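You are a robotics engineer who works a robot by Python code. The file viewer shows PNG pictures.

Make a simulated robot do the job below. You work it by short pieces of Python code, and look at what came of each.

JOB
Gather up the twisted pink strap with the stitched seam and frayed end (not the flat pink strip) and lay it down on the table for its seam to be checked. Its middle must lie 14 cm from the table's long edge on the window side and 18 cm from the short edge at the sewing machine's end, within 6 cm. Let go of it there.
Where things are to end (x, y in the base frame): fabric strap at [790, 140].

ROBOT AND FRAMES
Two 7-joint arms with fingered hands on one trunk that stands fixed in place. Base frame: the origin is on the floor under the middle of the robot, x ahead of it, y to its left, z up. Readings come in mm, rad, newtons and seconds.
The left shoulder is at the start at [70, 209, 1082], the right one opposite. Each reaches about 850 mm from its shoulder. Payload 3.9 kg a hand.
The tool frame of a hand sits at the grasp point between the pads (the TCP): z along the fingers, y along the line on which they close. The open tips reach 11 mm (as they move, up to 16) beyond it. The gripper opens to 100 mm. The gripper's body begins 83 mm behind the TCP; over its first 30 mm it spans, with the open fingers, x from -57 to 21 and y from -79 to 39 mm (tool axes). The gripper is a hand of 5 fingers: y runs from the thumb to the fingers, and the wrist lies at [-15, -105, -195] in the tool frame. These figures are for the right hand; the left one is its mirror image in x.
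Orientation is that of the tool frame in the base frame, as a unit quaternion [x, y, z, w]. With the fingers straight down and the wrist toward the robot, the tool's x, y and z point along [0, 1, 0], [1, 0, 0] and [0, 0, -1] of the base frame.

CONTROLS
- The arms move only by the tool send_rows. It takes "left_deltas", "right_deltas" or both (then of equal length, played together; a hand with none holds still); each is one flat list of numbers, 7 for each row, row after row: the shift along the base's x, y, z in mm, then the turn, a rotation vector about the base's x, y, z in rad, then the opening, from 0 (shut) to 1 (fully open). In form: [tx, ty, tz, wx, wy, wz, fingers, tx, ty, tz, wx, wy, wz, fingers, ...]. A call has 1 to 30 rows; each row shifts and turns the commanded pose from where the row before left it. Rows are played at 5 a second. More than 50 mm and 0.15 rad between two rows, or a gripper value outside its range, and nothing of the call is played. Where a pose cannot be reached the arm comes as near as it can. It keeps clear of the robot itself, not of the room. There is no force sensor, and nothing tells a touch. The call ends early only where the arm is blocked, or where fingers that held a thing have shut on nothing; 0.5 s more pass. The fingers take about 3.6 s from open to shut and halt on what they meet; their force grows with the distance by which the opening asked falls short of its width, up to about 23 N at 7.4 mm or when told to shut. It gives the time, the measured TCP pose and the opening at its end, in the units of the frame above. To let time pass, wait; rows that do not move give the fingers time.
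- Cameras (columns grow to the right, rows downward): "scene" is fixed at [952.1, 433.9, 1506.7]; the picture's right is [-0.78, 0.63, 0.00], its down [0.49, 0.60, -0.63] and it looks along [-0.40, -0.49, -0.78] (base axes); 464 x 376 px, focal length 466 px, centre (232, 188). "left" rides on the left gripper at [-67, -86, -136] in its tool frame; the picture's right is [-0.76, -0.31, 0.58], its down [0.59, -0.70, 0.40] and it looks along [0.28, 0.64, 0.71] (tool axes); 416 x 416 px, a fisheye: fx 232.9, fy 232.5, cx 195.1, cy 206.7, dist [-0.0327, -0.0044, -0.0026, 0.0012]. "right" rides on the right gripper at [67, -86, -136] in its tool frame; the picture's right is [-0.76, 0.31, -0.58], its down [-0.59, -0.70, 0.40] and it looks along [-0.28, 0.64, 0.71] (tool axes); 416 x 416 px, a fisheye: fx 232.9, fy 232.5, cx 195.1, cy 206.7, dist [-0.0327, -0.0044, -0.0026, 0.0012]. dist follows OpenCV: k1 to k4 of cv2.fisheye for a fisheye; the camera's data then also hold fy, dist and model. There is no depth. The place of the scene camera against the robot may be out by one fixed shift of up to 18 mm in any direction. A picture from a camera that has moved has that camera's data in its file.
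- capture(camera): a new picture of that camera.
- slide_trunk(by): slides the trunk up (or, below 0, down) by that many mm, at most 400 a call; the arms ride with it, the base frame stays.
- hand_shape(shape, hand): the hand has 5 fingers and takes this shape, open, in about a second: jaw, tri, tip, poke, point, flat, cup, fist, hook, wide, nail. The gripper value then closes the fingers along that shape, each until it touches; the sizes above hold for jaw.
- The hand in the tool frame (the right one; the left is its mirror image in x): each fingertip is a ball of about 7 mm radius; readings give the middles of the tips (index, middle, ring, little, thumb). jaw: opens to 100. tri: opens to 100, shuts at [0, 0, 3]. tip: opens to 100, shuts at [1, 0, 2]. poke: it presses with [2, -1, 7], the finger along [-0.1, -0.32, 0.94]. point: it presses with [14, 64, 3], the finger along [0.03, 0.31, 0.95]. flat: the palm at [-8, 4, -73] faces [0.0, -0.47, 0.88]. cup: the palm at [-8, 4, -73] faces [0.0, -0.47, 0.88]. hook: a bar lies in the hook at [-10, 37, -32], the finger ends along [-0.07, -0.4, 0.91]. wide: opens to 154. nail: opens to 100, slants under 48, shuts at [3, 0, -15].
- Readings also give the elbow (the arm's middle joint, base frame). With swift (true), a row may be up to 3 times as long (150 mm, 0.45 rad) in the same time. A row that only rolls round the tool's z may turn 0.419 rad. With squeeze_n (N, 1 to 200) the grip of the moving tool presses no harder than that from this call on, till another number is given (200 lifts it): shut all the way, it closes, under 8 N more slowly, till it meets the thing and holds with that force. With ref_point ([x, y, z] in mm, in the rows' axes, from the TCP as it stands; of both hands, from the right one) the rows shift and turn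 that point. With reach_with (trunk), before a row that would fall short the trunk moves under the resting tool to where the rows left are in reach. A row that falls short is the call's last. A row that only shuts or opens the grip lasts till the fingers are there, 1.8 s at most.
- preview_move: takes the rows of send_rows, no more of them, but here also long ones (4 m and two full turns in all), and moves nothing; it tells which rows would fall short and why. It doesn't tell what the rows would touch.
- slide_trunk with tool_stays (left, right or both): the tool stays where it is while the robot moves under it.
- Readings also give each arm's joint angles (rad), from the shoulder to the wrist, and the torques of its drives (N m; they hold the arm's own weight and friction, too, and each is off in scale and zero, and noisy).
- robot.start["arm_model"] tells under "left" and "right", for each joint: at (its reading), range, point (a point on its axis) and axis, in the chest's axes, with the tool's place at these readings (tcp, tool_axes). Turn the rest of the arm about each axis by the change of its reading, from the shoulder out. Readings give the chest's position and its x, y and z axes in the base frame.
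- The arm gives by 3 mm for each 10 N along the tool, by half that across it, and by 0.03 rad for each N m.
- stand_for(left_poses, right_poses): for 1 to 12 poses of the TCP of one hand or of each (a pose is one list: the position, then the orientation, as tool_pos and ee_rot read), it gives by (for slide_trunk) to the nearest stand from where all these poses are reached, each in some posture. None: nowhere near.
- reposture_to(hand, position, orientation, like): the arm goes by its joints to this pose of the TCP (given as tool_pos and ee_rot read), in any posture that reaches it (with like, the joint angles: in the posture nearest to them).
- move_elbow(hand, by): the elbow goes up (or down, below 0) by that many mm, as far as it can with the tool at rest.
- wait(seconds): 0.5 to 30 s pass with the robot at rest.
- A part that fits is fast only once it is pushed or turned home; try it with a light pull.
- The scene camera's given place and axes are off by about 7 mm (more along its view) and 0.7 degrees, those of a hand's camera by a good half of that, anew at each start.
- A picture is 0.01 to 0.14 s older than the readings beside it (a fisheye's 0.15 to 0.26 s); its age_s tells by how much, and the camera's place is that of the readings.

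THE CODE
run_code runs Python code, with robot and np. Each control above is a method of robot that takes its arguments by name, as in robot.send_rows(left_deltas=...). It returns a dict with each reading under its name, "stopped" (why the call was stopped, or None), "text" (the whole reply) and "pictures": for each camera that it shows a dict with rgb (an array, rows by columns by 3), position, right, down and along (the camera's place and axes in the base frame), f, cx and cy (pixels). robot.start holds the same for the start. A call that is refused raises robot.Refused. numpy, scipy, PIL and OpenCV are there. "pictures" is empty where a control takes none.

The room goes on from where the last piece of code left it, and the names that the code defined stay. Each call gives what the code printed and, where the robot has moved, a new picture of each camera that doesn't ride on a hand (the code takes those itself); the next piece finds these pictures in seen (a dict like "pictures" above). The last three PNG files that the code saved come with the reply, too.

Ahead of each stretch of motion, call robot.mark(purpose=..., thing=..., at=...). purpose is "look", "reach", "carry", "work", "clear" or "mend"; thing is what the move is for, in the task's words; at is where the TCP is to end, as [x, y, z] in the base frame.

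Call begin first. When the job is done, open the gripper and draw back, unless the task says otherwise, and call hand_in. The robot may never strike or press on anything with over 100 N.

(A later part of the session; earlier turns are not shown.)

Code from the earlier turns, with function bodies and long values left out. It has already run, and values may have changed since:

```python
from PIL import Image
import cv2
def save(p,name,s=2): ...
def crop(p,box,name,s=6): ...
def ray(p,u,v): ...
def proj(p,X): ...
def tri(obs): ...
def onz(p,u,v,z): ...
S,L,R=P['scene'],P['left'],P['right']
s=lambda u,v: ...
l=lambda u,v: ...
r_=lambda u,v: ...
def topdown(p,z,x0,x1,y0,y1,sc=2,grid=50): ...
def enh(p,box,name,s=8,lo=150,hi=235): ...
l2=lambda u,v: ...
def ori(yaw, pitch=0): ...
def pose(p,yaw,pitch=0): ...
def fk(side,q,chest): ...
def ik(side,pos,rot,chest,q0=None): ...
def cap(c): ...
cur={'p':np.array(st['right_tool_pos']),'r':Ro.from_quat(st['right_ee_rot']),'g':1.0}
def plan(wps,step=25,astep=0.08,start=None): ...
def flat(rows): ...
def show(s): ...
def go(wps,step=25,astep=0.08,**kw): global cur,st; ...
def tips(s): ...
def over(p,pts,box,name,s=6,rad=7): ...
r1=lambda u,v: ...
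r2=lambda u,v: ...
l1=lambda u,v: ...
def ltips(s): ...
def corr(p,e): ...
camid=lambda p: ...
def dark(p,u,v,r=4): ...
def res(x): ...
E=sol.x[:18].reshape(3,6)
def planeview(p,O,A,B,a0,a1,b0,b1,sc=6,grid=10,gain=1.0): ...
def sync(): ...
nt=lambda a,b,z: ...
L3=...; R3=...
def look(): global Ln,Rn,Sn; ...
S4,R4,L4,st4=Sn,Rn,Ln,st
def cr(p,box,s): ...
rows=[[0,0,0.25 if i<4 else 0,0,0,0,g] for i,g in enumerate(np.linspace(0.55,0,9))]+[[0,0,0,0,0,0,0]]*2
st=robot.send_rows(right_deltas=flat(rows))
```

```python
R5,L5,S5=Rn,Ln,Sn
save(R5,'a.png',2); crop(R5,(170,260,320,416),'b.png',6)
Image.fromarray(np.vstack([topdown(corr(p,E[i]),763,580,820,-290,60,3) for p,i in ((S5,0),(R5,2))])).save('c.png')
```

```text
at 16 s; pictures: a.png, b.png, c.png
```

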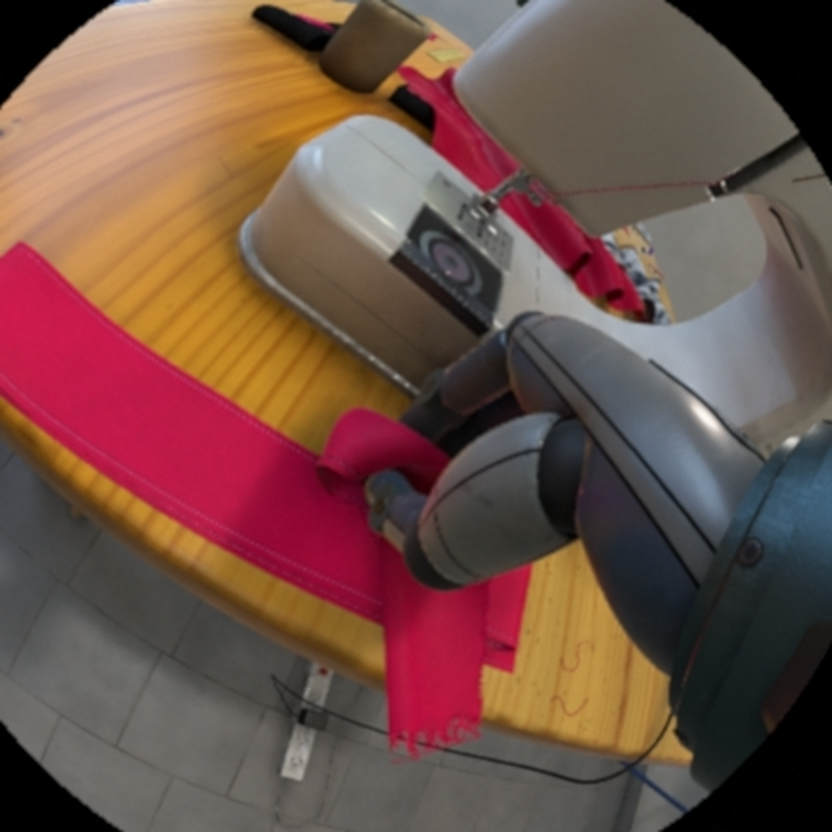

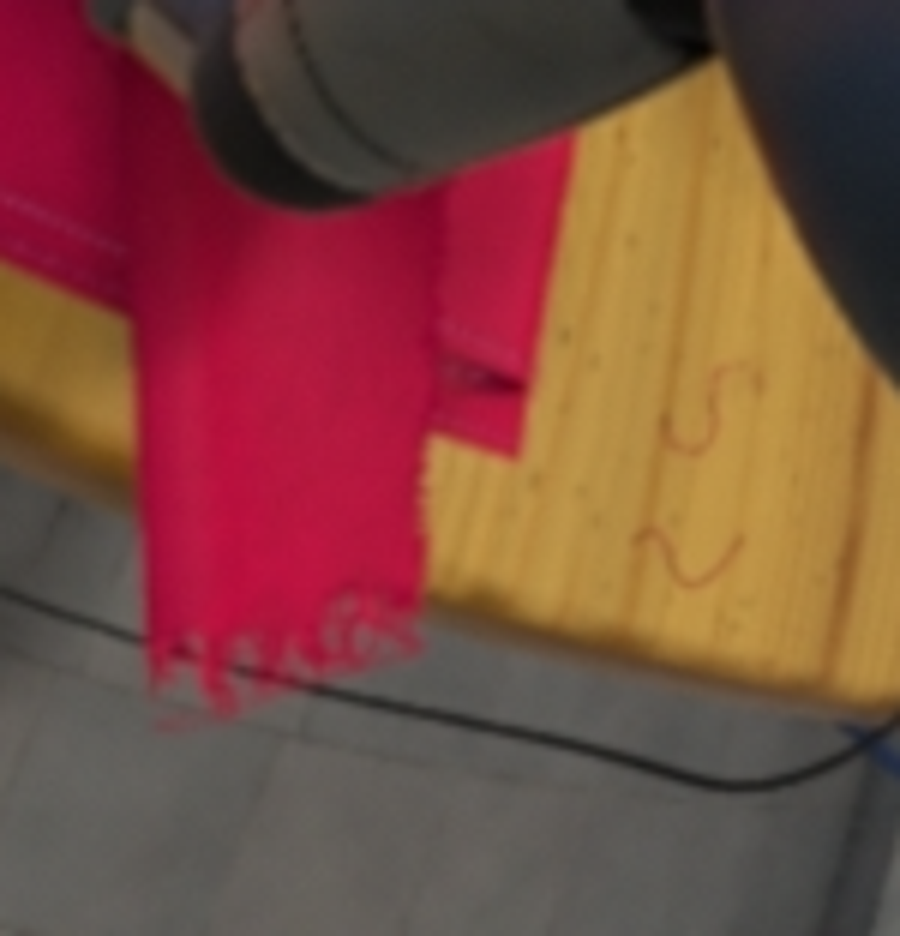

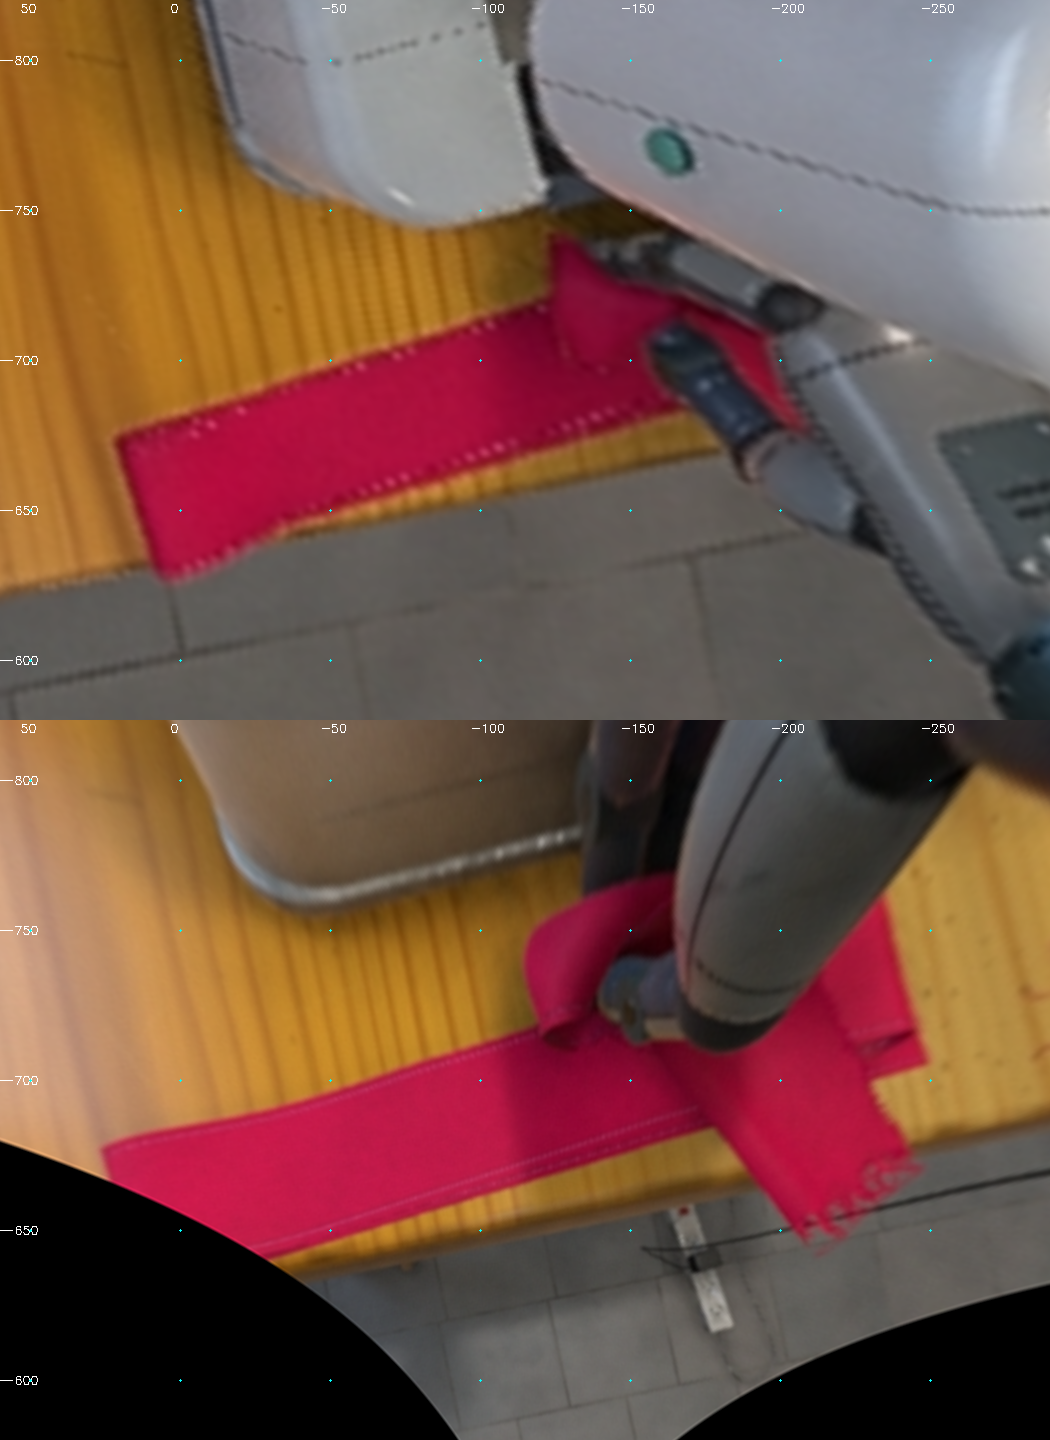

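```python
robot.mark(purpose='carry',thing='twisted pink strap',at=[790,140,785])
go([(nt(666,304,785),ori(12),0,7),(nt(666,304,850),ori(12),0,13)])
def look2():
    global Rn,Ln,Sn
    Rn=cap('right'); Ln=cap('left'); Sn=cap('scene')
    save(Rn,'a.png',2); crop(Sn,(40,40,340,376),'b.png',3); crop(Ln,(150,0,416,260),'c.png',4)
look2()
```

```text
t 18.5 stopped None
right_tool_pos [718.9, -147.3, 852.7]
right_ee_rot [0.627, 0.779, 0.0, 0.003]
right_opening 7.9
right_fingertips [[7.5, 16.9, 3.4], [-12.2, 8.0, 3.2], [-27.4, 9.3, 0.0], [-41.8, 11.4, -11.3], [1.5, 3.9, -2.0]]
right_joint angles [2.361, -0.145, -0.122, 1.152, 0.663, -0.709, -0.265]
right_joint torques [19.89, 0.17, -2.69, -7.83, 0.3, 0.41, 0.19]
right_elbow [292.9, -167.8, 1134.8]
at 19 s; pictures: scene, a.png, b.png, c.png
```

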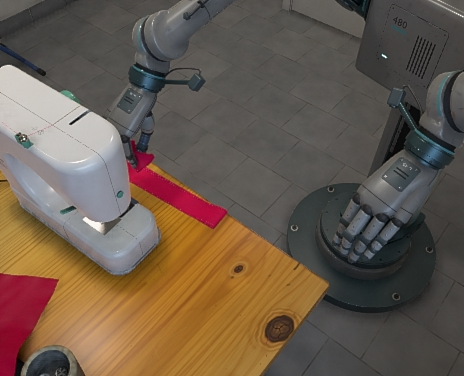

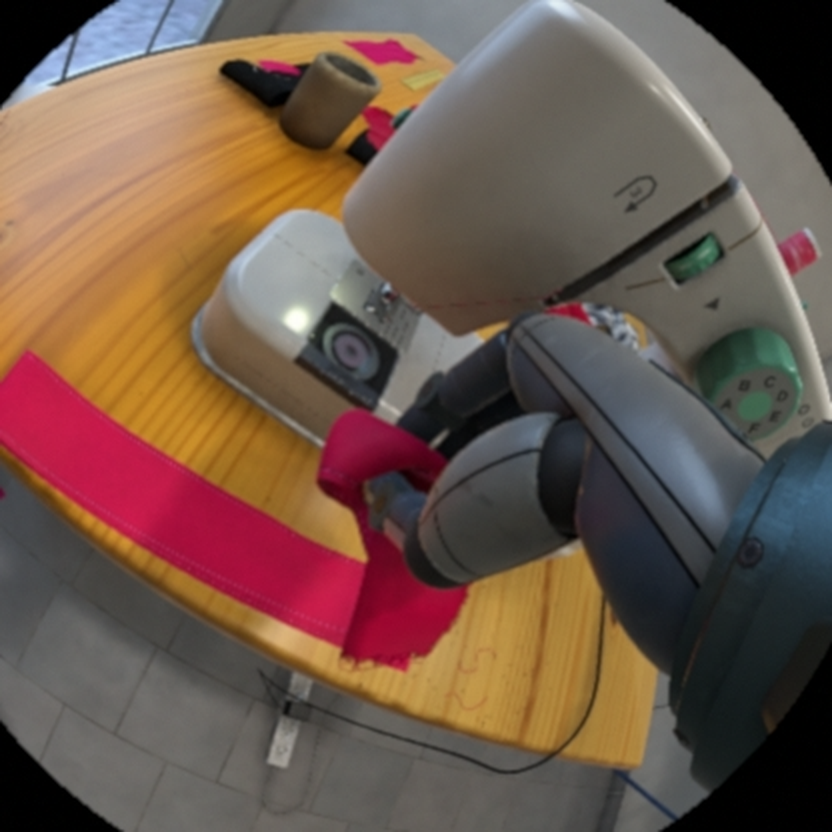

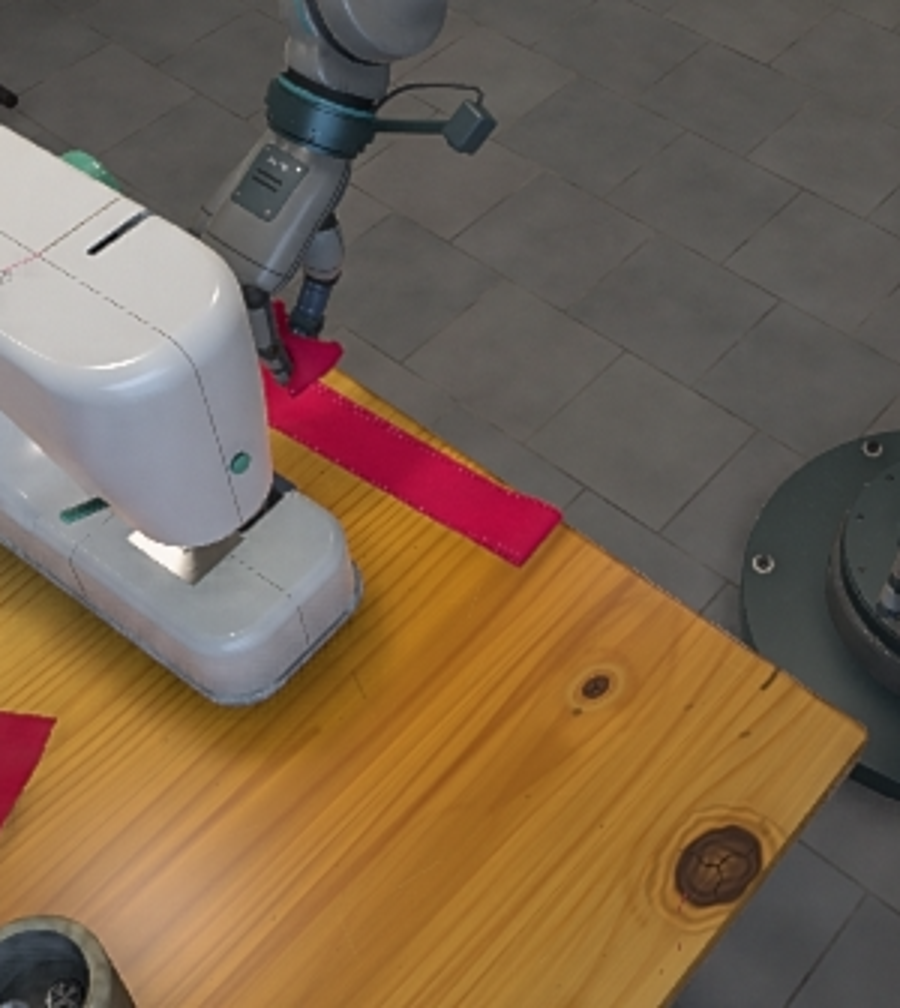

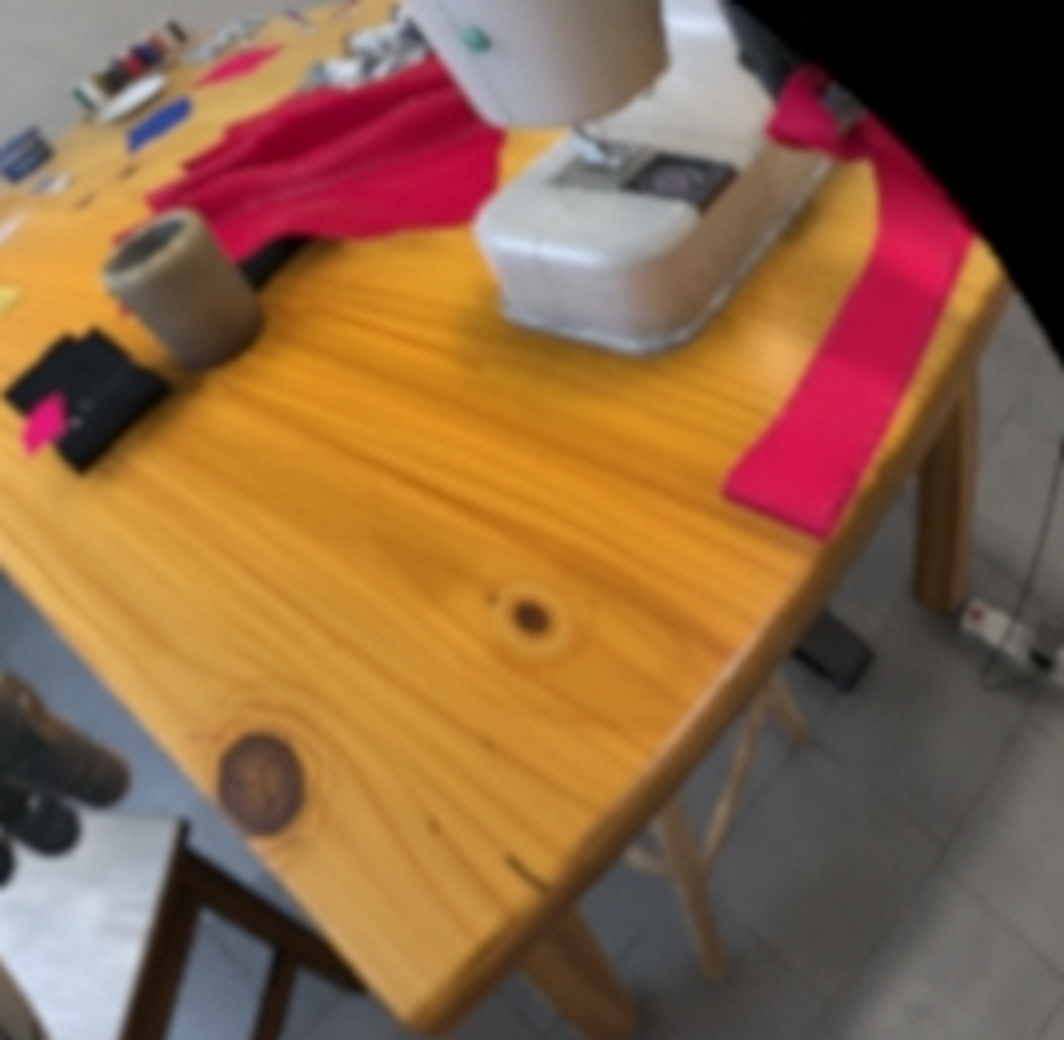

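```python
w=[([705,-110,945],ori(13,12),0),([700,-20,1050],ori(17,32),0),([745,100,1150],ori(23,55),0)]
rows,c=plan(w,18,0.07); print(len(rows))
print(robot.preview_move(right_deltas=flat(rows))['text'])
for ext in ([([745,200,1030],ori(30,55),0),([775,160,790],ori(27,40),0)],[([765,185,1060],ori(28,55),0),([775,160,790],ori(27,40),0)]):
    rows2,_=plan(w+ext,60,0.2); print(len(rows2),robot.preview_move(right_deltas=flat(rows2))['text'])
q=np.array(st['right_joint angles'])
for x in w+ext:
    q,e=ik('right',np.array(x[0]),x[1],np.array([0,0,952]),q); print(q.round(2),round(e,1),fk('right',q,np.array([0,0,952]))[2][[3,5]].round())
```

```text
24
every row is in reach
right fingertips at the last pose, as now bent (base frame): [[755.0, 110.0, 1164.0], [759.0, 91.0, 1158.0], [762.0, 76.0, 1160.0], [761.0, 60.0, 1168.0], [746.0, 102.0, 1157.0]]
16 every row is in reach
right fingertips at the last pose, as now bent (base frame): [[787.0, 173.0, 801.0], [790.0, 153.0, 796.0], [795.0, 139.0, 798.0], [797.0, 123.0, 808.0], [777.0, 163.0, 797.0]]
16 every row is in reach
right fingertips at the last pose, as now bent (base frame): [[787.0, 173.0, 801.0], [790.0, 153.0, 796.0], [795.0, 139.0, 798.0], [797.0, 123.0, 808.0], [777.0, 163.0, 797.0]]
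[ 2.62 -0.16 -0.03  1.34  0.68 -0.54 -0.35] 0.0 [[ 238. -163. 1184.]
 [ 569. -157. 1114.]]
[ 2.8  -0.14  0.2   1.44  0.63 -0.17 -0.51] 0.0 [[ 194. -164. 1210.]
 [ 520.  -91. 1160.]]
[ 2.57 -0.16  0.45  1.07  0.38  0.16 -0.58] 0.0 [[ 246. -150. 1175.]
 [ 548.    0. 1176.]]
[ 2.27 -0.28  0.54  0.85  0.21  0.25 -0.58] 0.0 [[ 295. -115. 1109.]
 [ 578.   68. 1086.]]
[ 1.86 -0.27  0.5   0.84  0.    0.35 -0.58] 0.0 [[ 340. -119. 1006.]
 [ 598.   53.  872.]]
at 19 s; pictures: scene
```

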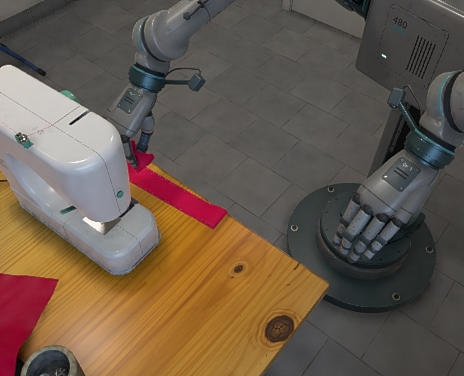

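```python
go(w,18,0.07); look2()
```

```text
t 24.5 stopped None
right_tool_pos [746.9, 98.6, 1150.5]
right_ee_rot [0.488, 0.74, 0.385, 0.257]
right_opening 8.4
right_fingertips [[6.8, 18.4, 2.8], [-12.2, 8.0, 3.2], [-27.4, 9.3, 0.0], [-41.8, 11.4, -11.3], [3.1, 5.1, -3.6]]
right_joint angles [2.552, -0.127, 0.496, 1.07, 0.463, 0.171, -0.721]
right_joint torques [17.54, 3.56, 1.48, -8.4, -0.08, 0.67, 0.23]
right_elbow [251.0, -159.0, 1176.0]
at 25 s; pictures: scene, a.png, b.png, c.png
```

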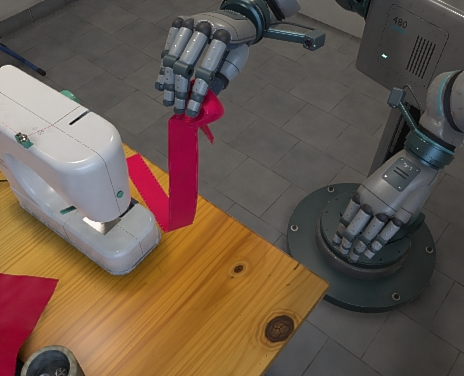

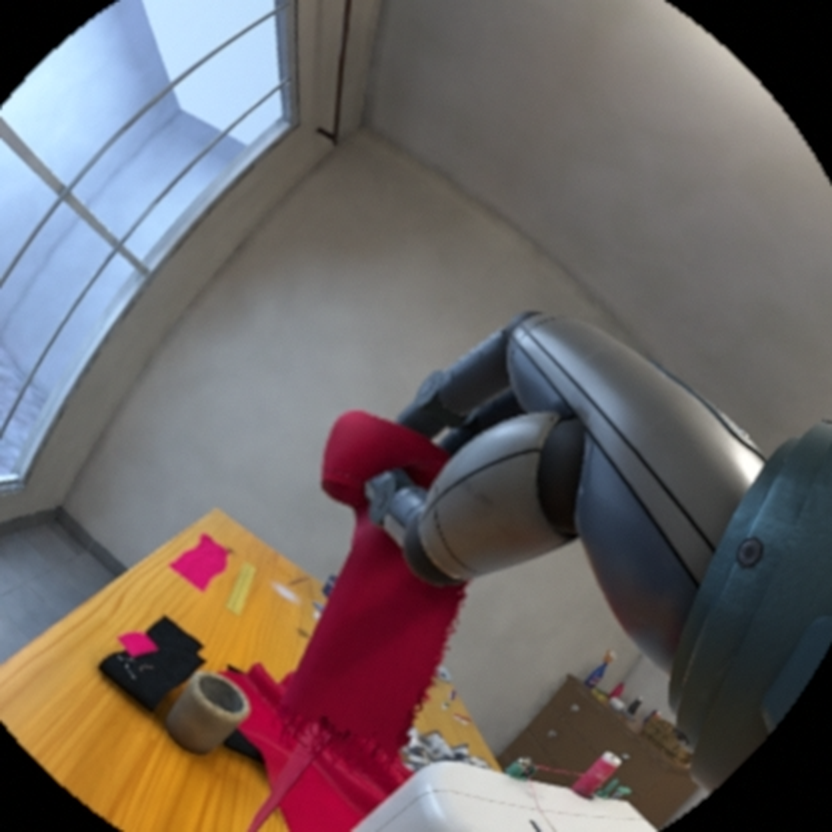

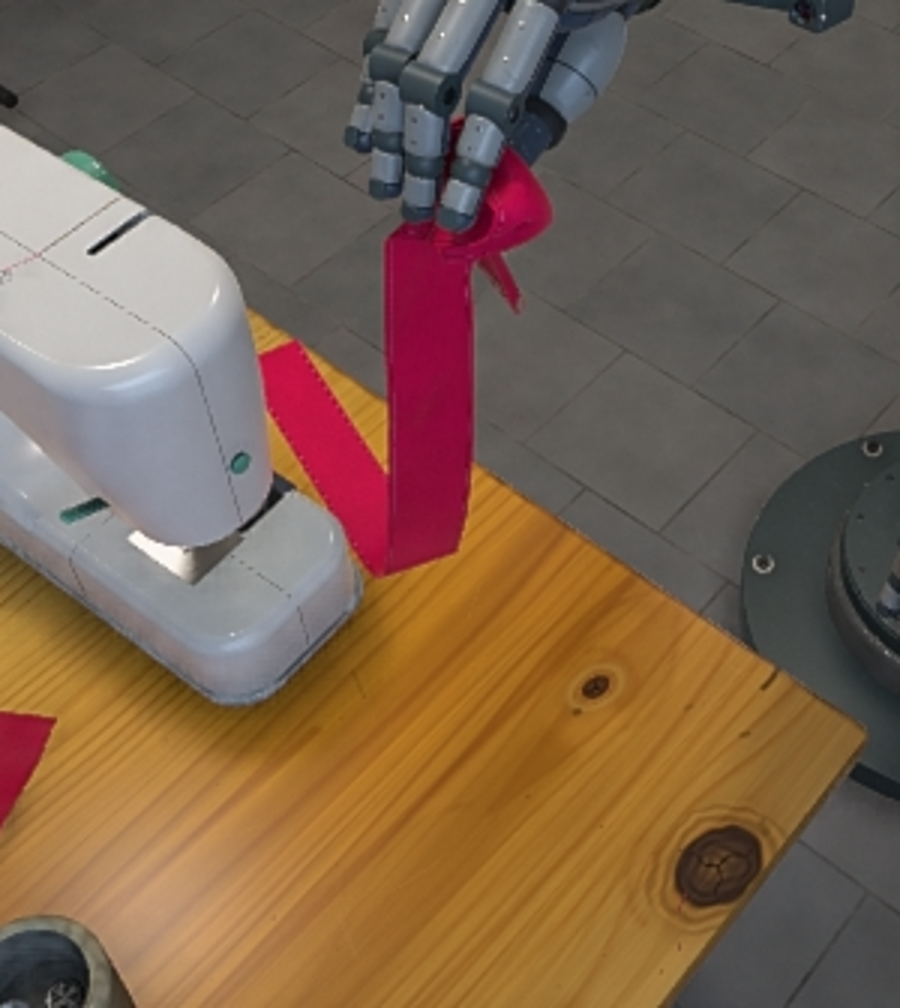

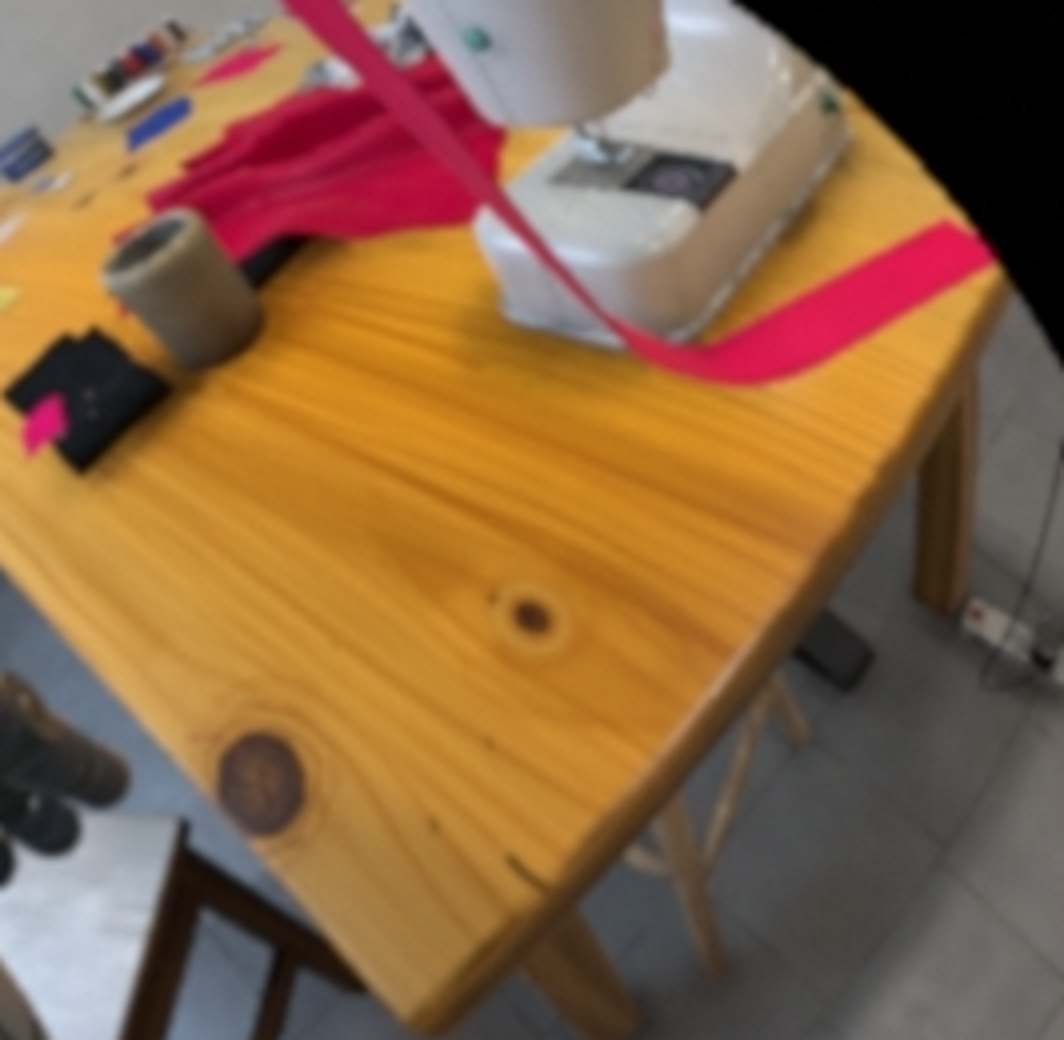

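```python
st=robot.slide_trunk(by=240); cur['p']=cur['p']+[0,0,240]; show(st); print(st['chest position'],st['trunk travel left (down, up)'])
Rn=cap('right'); Ln=cap('left'); Sn=cap('scene')
save(Rn,'a.png',2); crop(Sn,(40,0,340,376),'b.png',3); crop(Ln,(150,0,416,260),'c.png',4)
```

```text
t 29.5 stopped None
right_tool_pos [747.0, 99.9, 1392.1]
right_ee_rot [0.488, 0.74, 0.386, 0.256]
right_opening 8.4
right_fingertips [[6.8, 18.4, 2.8], [-12.2, 8.0, 3.2], [-27.4, 9.3, 0.0], [-41.8, 11.4, -11.3], [3.1, 5.1, -3.6]]
right_joint angles [2.548, -0.126, 0.499, 1.07, 0.468, 0.175, -0.733]
right_joint torques [18.53, 3.04, 0.86, -8.68, 0.07, 0.53, 0.25]
right_elbow [249.2, -159.7, 1413.8]
[1.0, -0.6, 1192.2] [-834.0, 6.0]
at 30 s; pictures: scene, a.png, b.png, c.png
```

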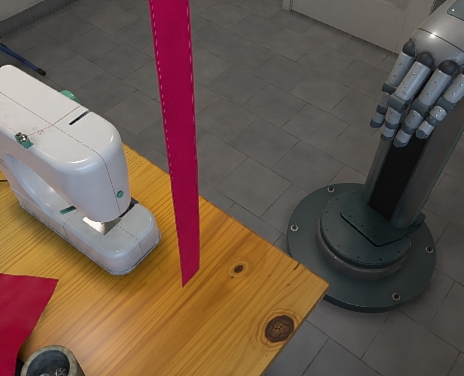

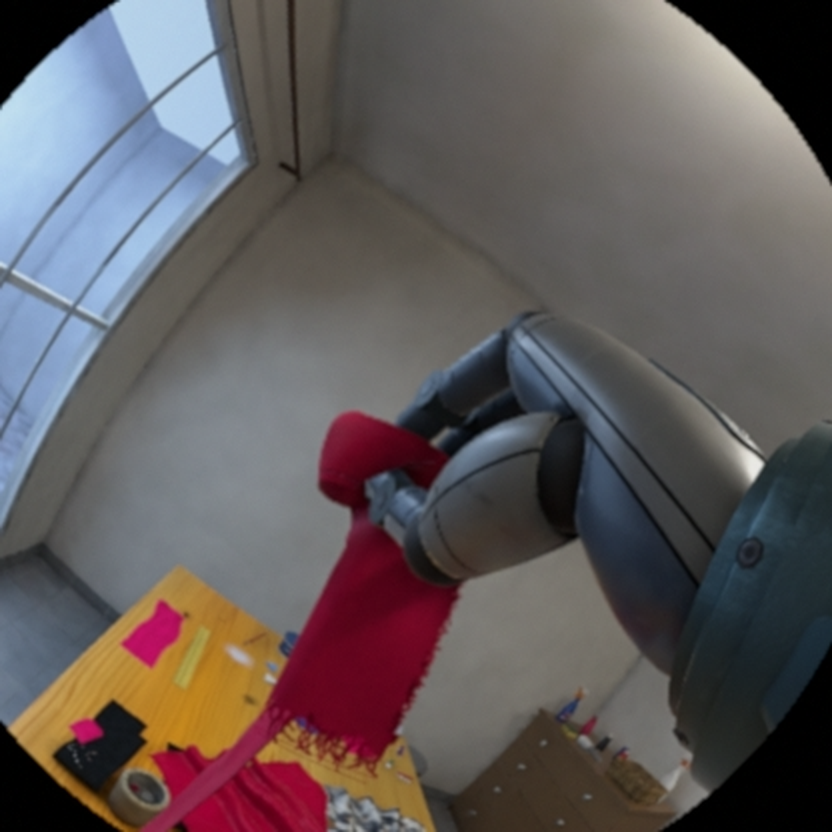

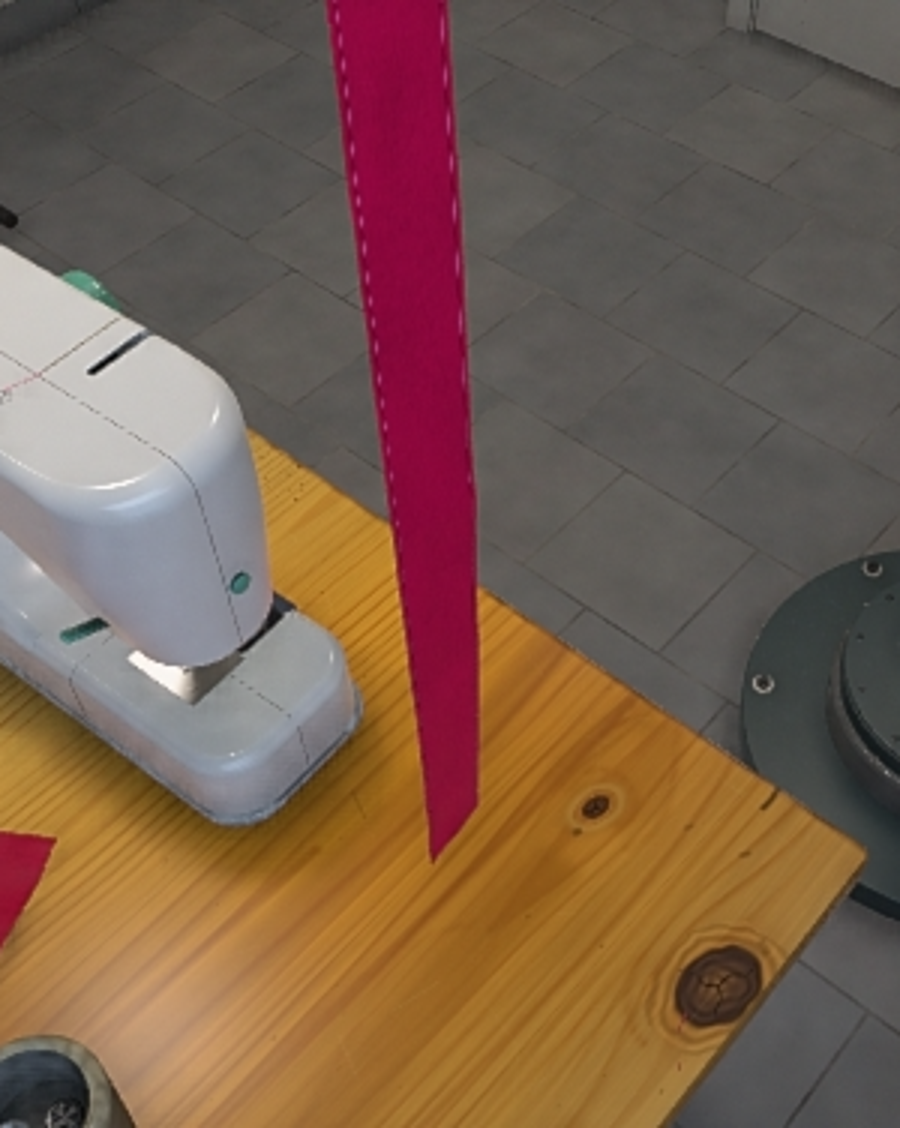

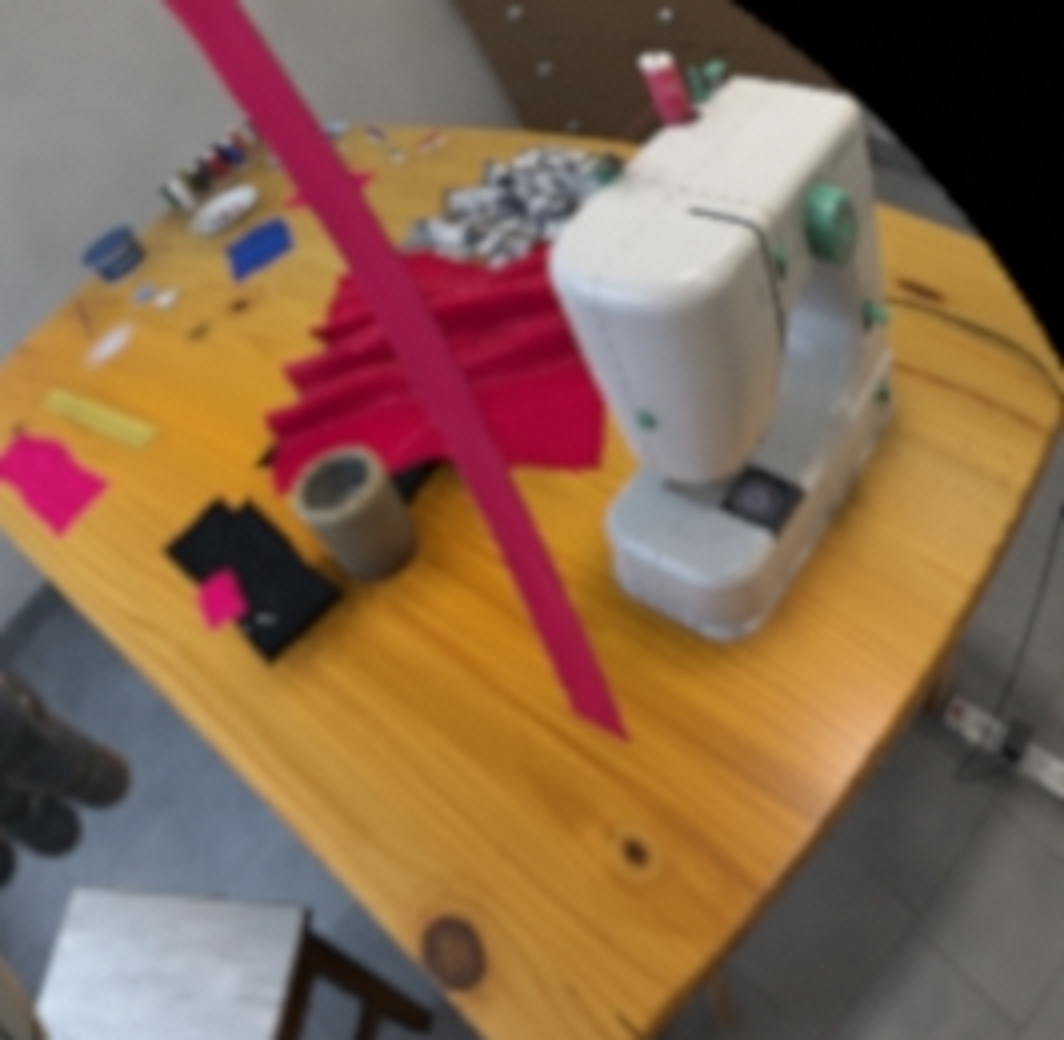

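```python
Sc,Lc=corr(Sn,E[0]),corr(Ln,E[1])
sb=lambda u,v:(Sc,40+u/3-.5,v/3-.5); lb=lambda u,v:(Lc,150+u/4-.5,v/4-.5)
print(tri([sb(433,863),lb(575,712)])); print(tri([sb(479,804),lb(629,742)]))
S6=cap('scene'); L6=cap('left'); crop(S6,(40,0,340,376),'b.png',3)
print(cur['p'])
for w in ([([765,70,1350],ori(22,55),0),([735,235,1170],ori(31,55),0),([785,100,1020],ori(24,50),0)],[([760,80,1350],ori(22,55),0),([750,225,1180],ori(31,60),0),([790,110,1030],ori(24,50),0)]):
    rows,_=plan(w,25,0.07); print(len(rows),robot.preview_move(right_deltas=flat(rows))['text'])
```

```text
(array([789.7,  92.9, 773.1]), [array([0.7, 0.5]), array([ 0.2, -0.5])])
(array([747. ,  79.1, 774.1]), [array([0.6, 0.4]), array([ 0.2, -0.4])])
[ 745.  100. 1390.]
22 every row is in reach
right fingertips at the last pose, as now bent (base frame): [[797.0, 111.0, 1033.0], [799.0, 91.0, 1026.0], [803.0, 77.0, 1028.0], [802.0, 60.0, 1037.0], [786.0, 102.0, 1027.0]]
19 every row is in reach
right fingertips at the last pose, as now bent (base frame): [[801.0, 121.0, 1043.0], [804.0, 101.0, 1036.0], [808.0, 86.0, 1038.0], [807.0, 70.0, 1047.0], [791.0, 112.0, 1037.0]]
at 33 s; pictures: scene, b.png
```

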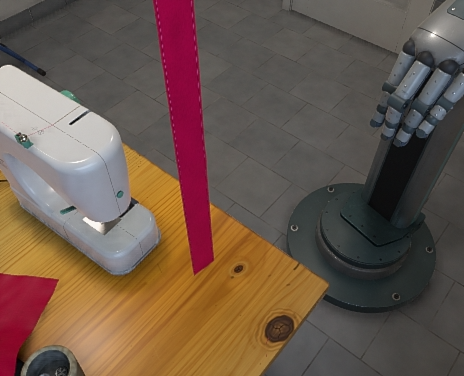

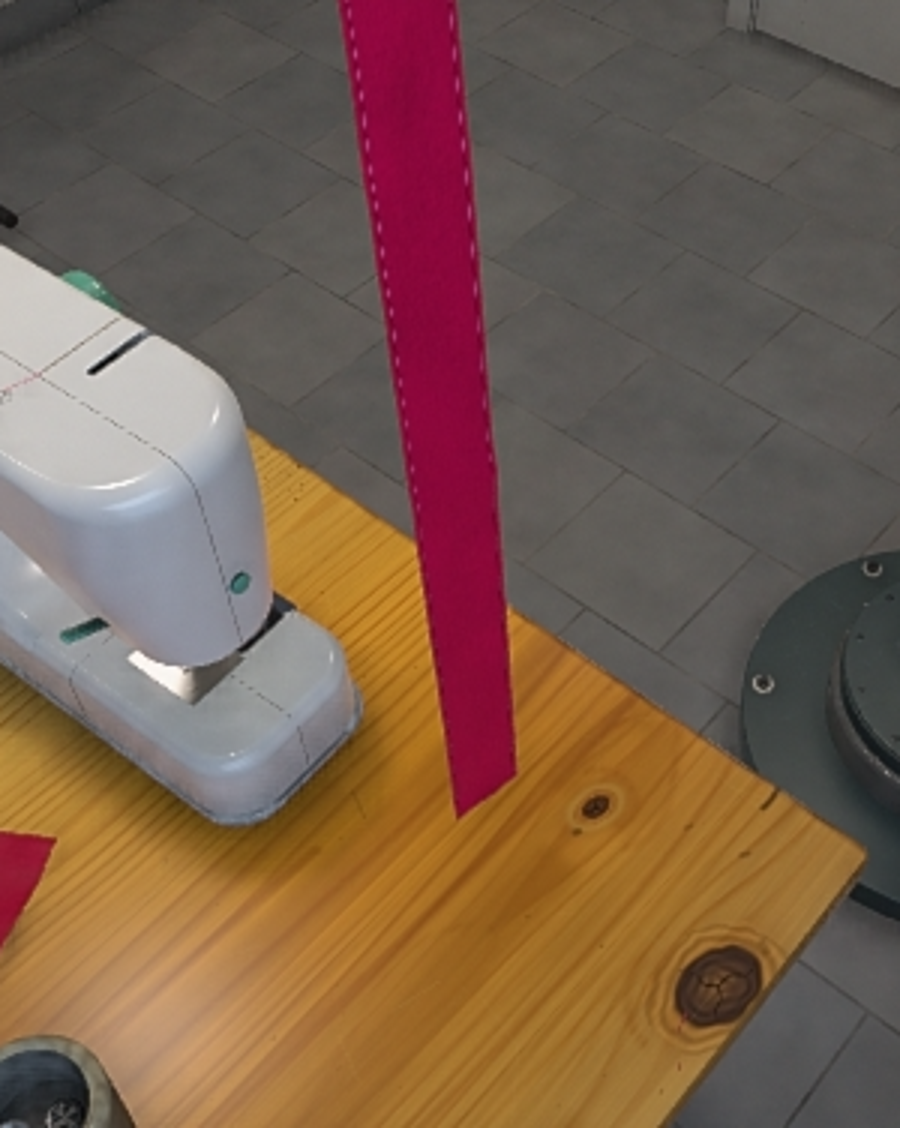

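```python
w=[([775,100,1380],ori(23,58),0,10),([772,190,1225],ori(30,58),0,18),([785,115,1075],ori(25,52),0,18)]
rows,_=plan(w,25,0.07); pv=robot.preview_move(right_deltas=flat(rows))['text']; print(len(rows),pv)
if pv.startswith('every row'):
    go(w,25,0.07)
    Rn=cap('right'); Ln=cap('left'); Sn=cap('scene')
    crop(Sn,(60,100,340,376),'b.png',3); crop(Ln,(150,0,416,260),'c.png',4)
    Image.fromarray(np.hstack([topdown(corr(p,E[i]),763,600,950,-50,300,2) for p,i in ((Sn,0),(Ln,1))])).save('a.png')
```

```text
24 every row is in reach
right fingertips at the last pose, as now bent (base frame): [[795.0, 126.0, 1089.0], [798.0, 106.0, 1082.0], [803.0, 92.0, 1084.0], [802.0, 75.0, 1092.0], [786.0, 117.0, 1082.0]]
t 37.7 stopped None
right_tool_pos [786.6, 111.9, 1075.7]
right_ee_rot [0.481, 0.759, 0.371, 0.236]
right_opening 8.4
right_fingertips [[6.8, 18.4, 2.8], [-12.2, 8.0, 3.2], [-27.4, 9.3, 0.0], [-41.8, 11.4, -11.3], [3.1, 5.1, -3.6]]
right_joint angles [1.855, -0.024, 0.735, 1.031, -0.394, 0.641, -0.67]
right_joint torques [22.15, 0.28, 5.91, -5.68, -0.26, 0.64, 0.24]
right_elbow [353.2, -180.7, 1253.7]
at 38 s; pictures: scene, b.png, c.png, a.png
```

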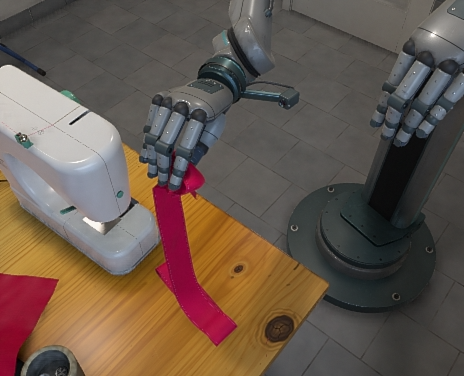

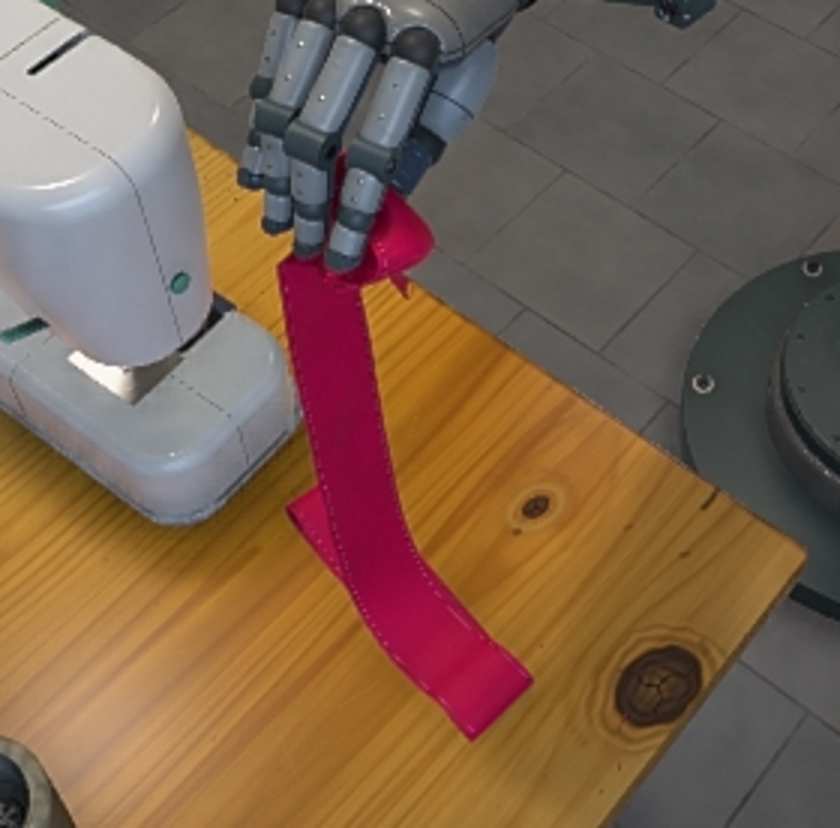

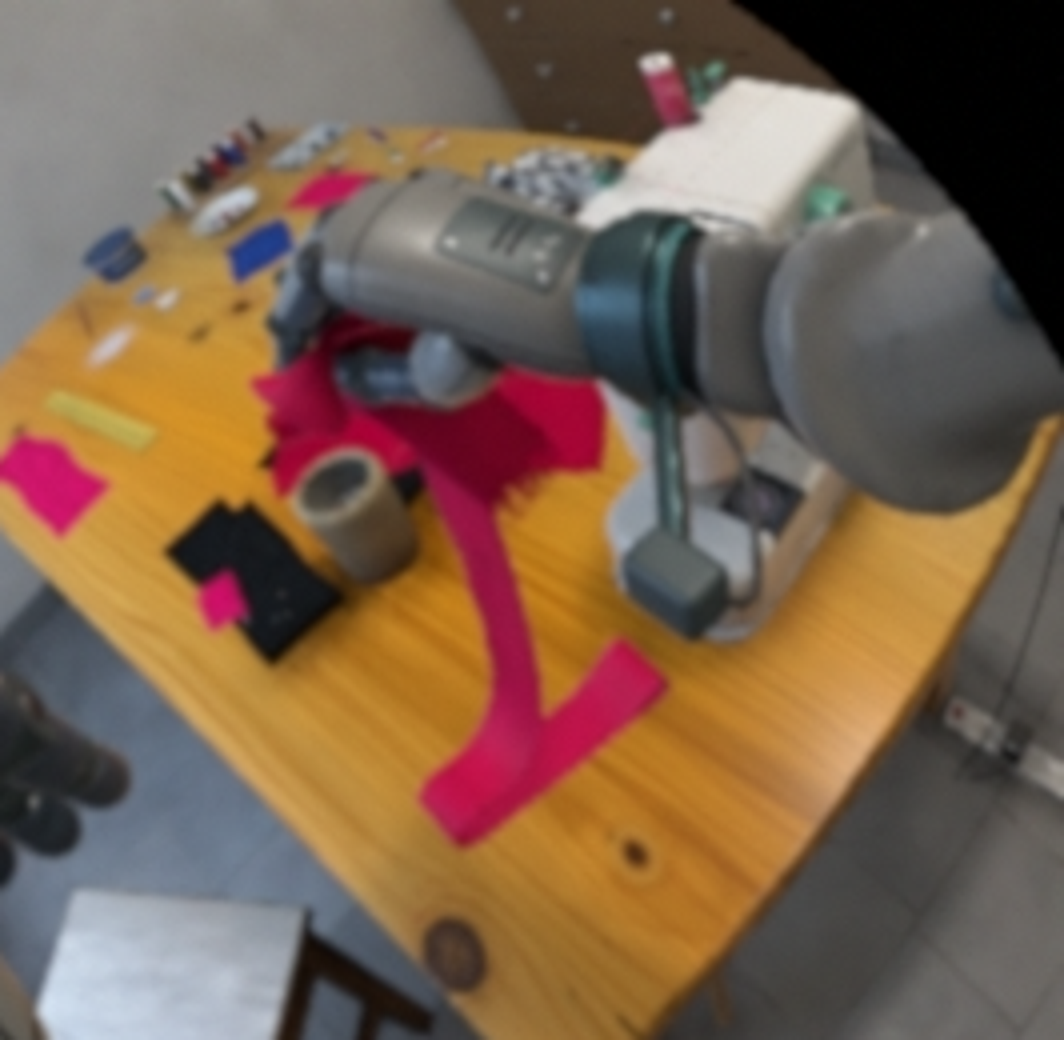

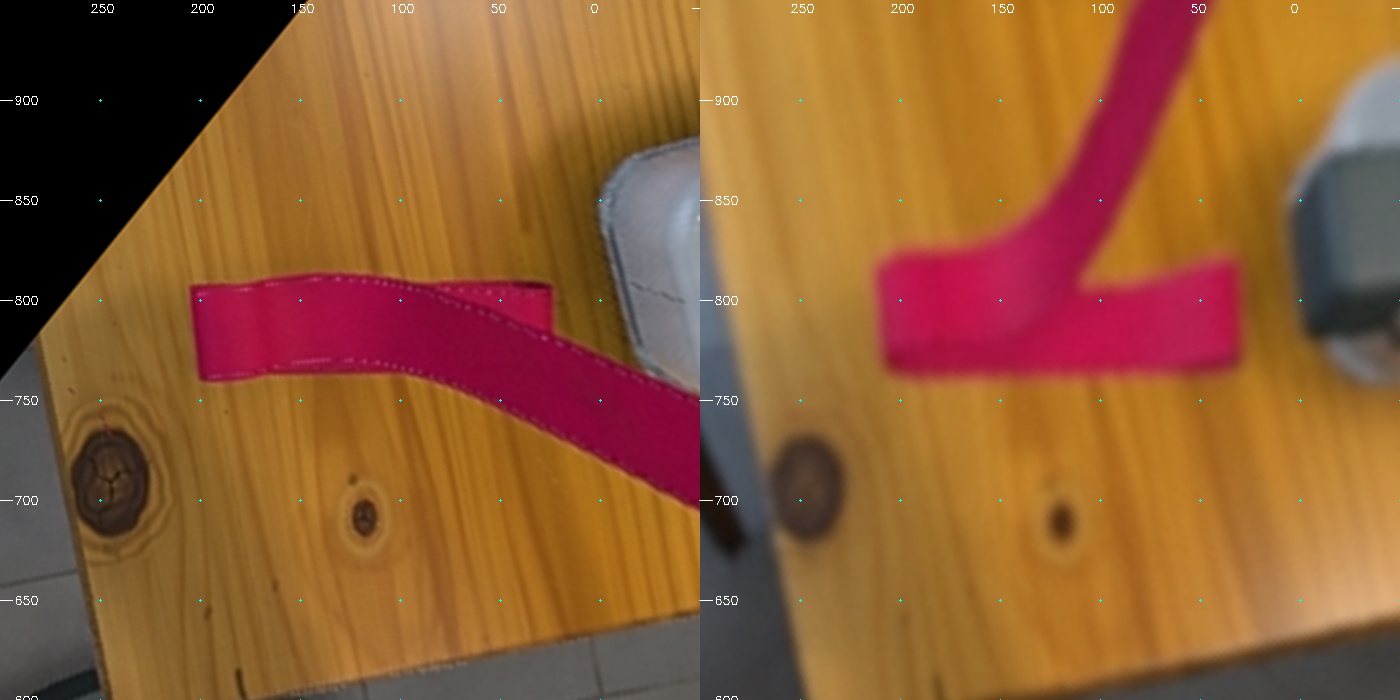

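```python
w=[([780,165,1030],ori(27,38),0,10)]
rows,_=plan(w,25,0.05); pv=robot.preview_move(right_deltas=flat(rows))['text']; print(len(rows),pv)
def look3():
    global Rn,Ln,Sn
    Rn=cap('right'); Ln=cap('left'); Sn=cap('scene')
    crop(Sn,(100,176,340,376),'b.png',4); Image.fromarray(np.hstack([cr(Rn,(0,0,416,416),2),cr(Ln,(150,0,358,208),4)])).save('c.png')
    Image.fromarray(np.hstack([topdown(corr(p,E[i]),768,600,950,-50,300,2) for p,i in ((Sn,0),(Rn,2))])).save('a.png')
if pv.startswith('every row'):
    go(w,25,0.05)
    if st['stopped'] is None:
        st=robot.slide_trunk(by=-165); cur['p']=cur['p']+[0,0,-165]; show(st)
    look3()
```

```text
7 every row is in reach
right fingertips at the last pose, as now bent (base frame): [[792.0, 177.0, 1041.0], [795.0, 157.0, 1035.0], [800.0, 143.0, 1037.0], [802.0, 127.0, 1047.0], [782.0, 167.0, 1037.0]]
t 40.1 stopped None
right_tool_pos [781.2, 163.5, 1033.3]
right_ee_rot [0.493, 0.805, 0.279, 0.174]
right_opening 8.3
right_fingertips [[6.8, 18.4, 2.8], [-12.2, 8.0, 3.2], [-27.4, 9.3, 0.0], [-41.8, 11.4, -11.3], [3.1, 5.1, -3.6]]
right_joint angles [1.817, -0.264, 0.565, 0.749, 0.188, 0.265, -0.806]
right_joint torques [22.56, 1.04, 2.99, -6.75, -0.21, 0.6, 0.22]
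right_elbow [342.4, -118.2, 1235.1]
t 42.7 stopped None
right_tool_pos [781.7, 163.2, 867.8]
right_ee_rot [0.492, 0.806, 0.279, 0.174]
right_opening 8.3
right_fingertips [[6.8, 18.4, 2.8], [-12.2, 8.0, 3.2], [-27.4, 9.3, 0.0], [-41.8, 11.4, -11.3], [3.1, 5.1, -3.6]]
right_joint angles [1.813, -0.262, 0.572, 0.747, 0.194, 0.265, -0.82]
right_joint torques [21.48, 0.95, 3.44, -7.3, -0.23, 0.6, 0.27]
right_elbow [343.4, -118.9, 1068.7]
at 43 s; pictures: scene, b.png, c.png, a.png
```

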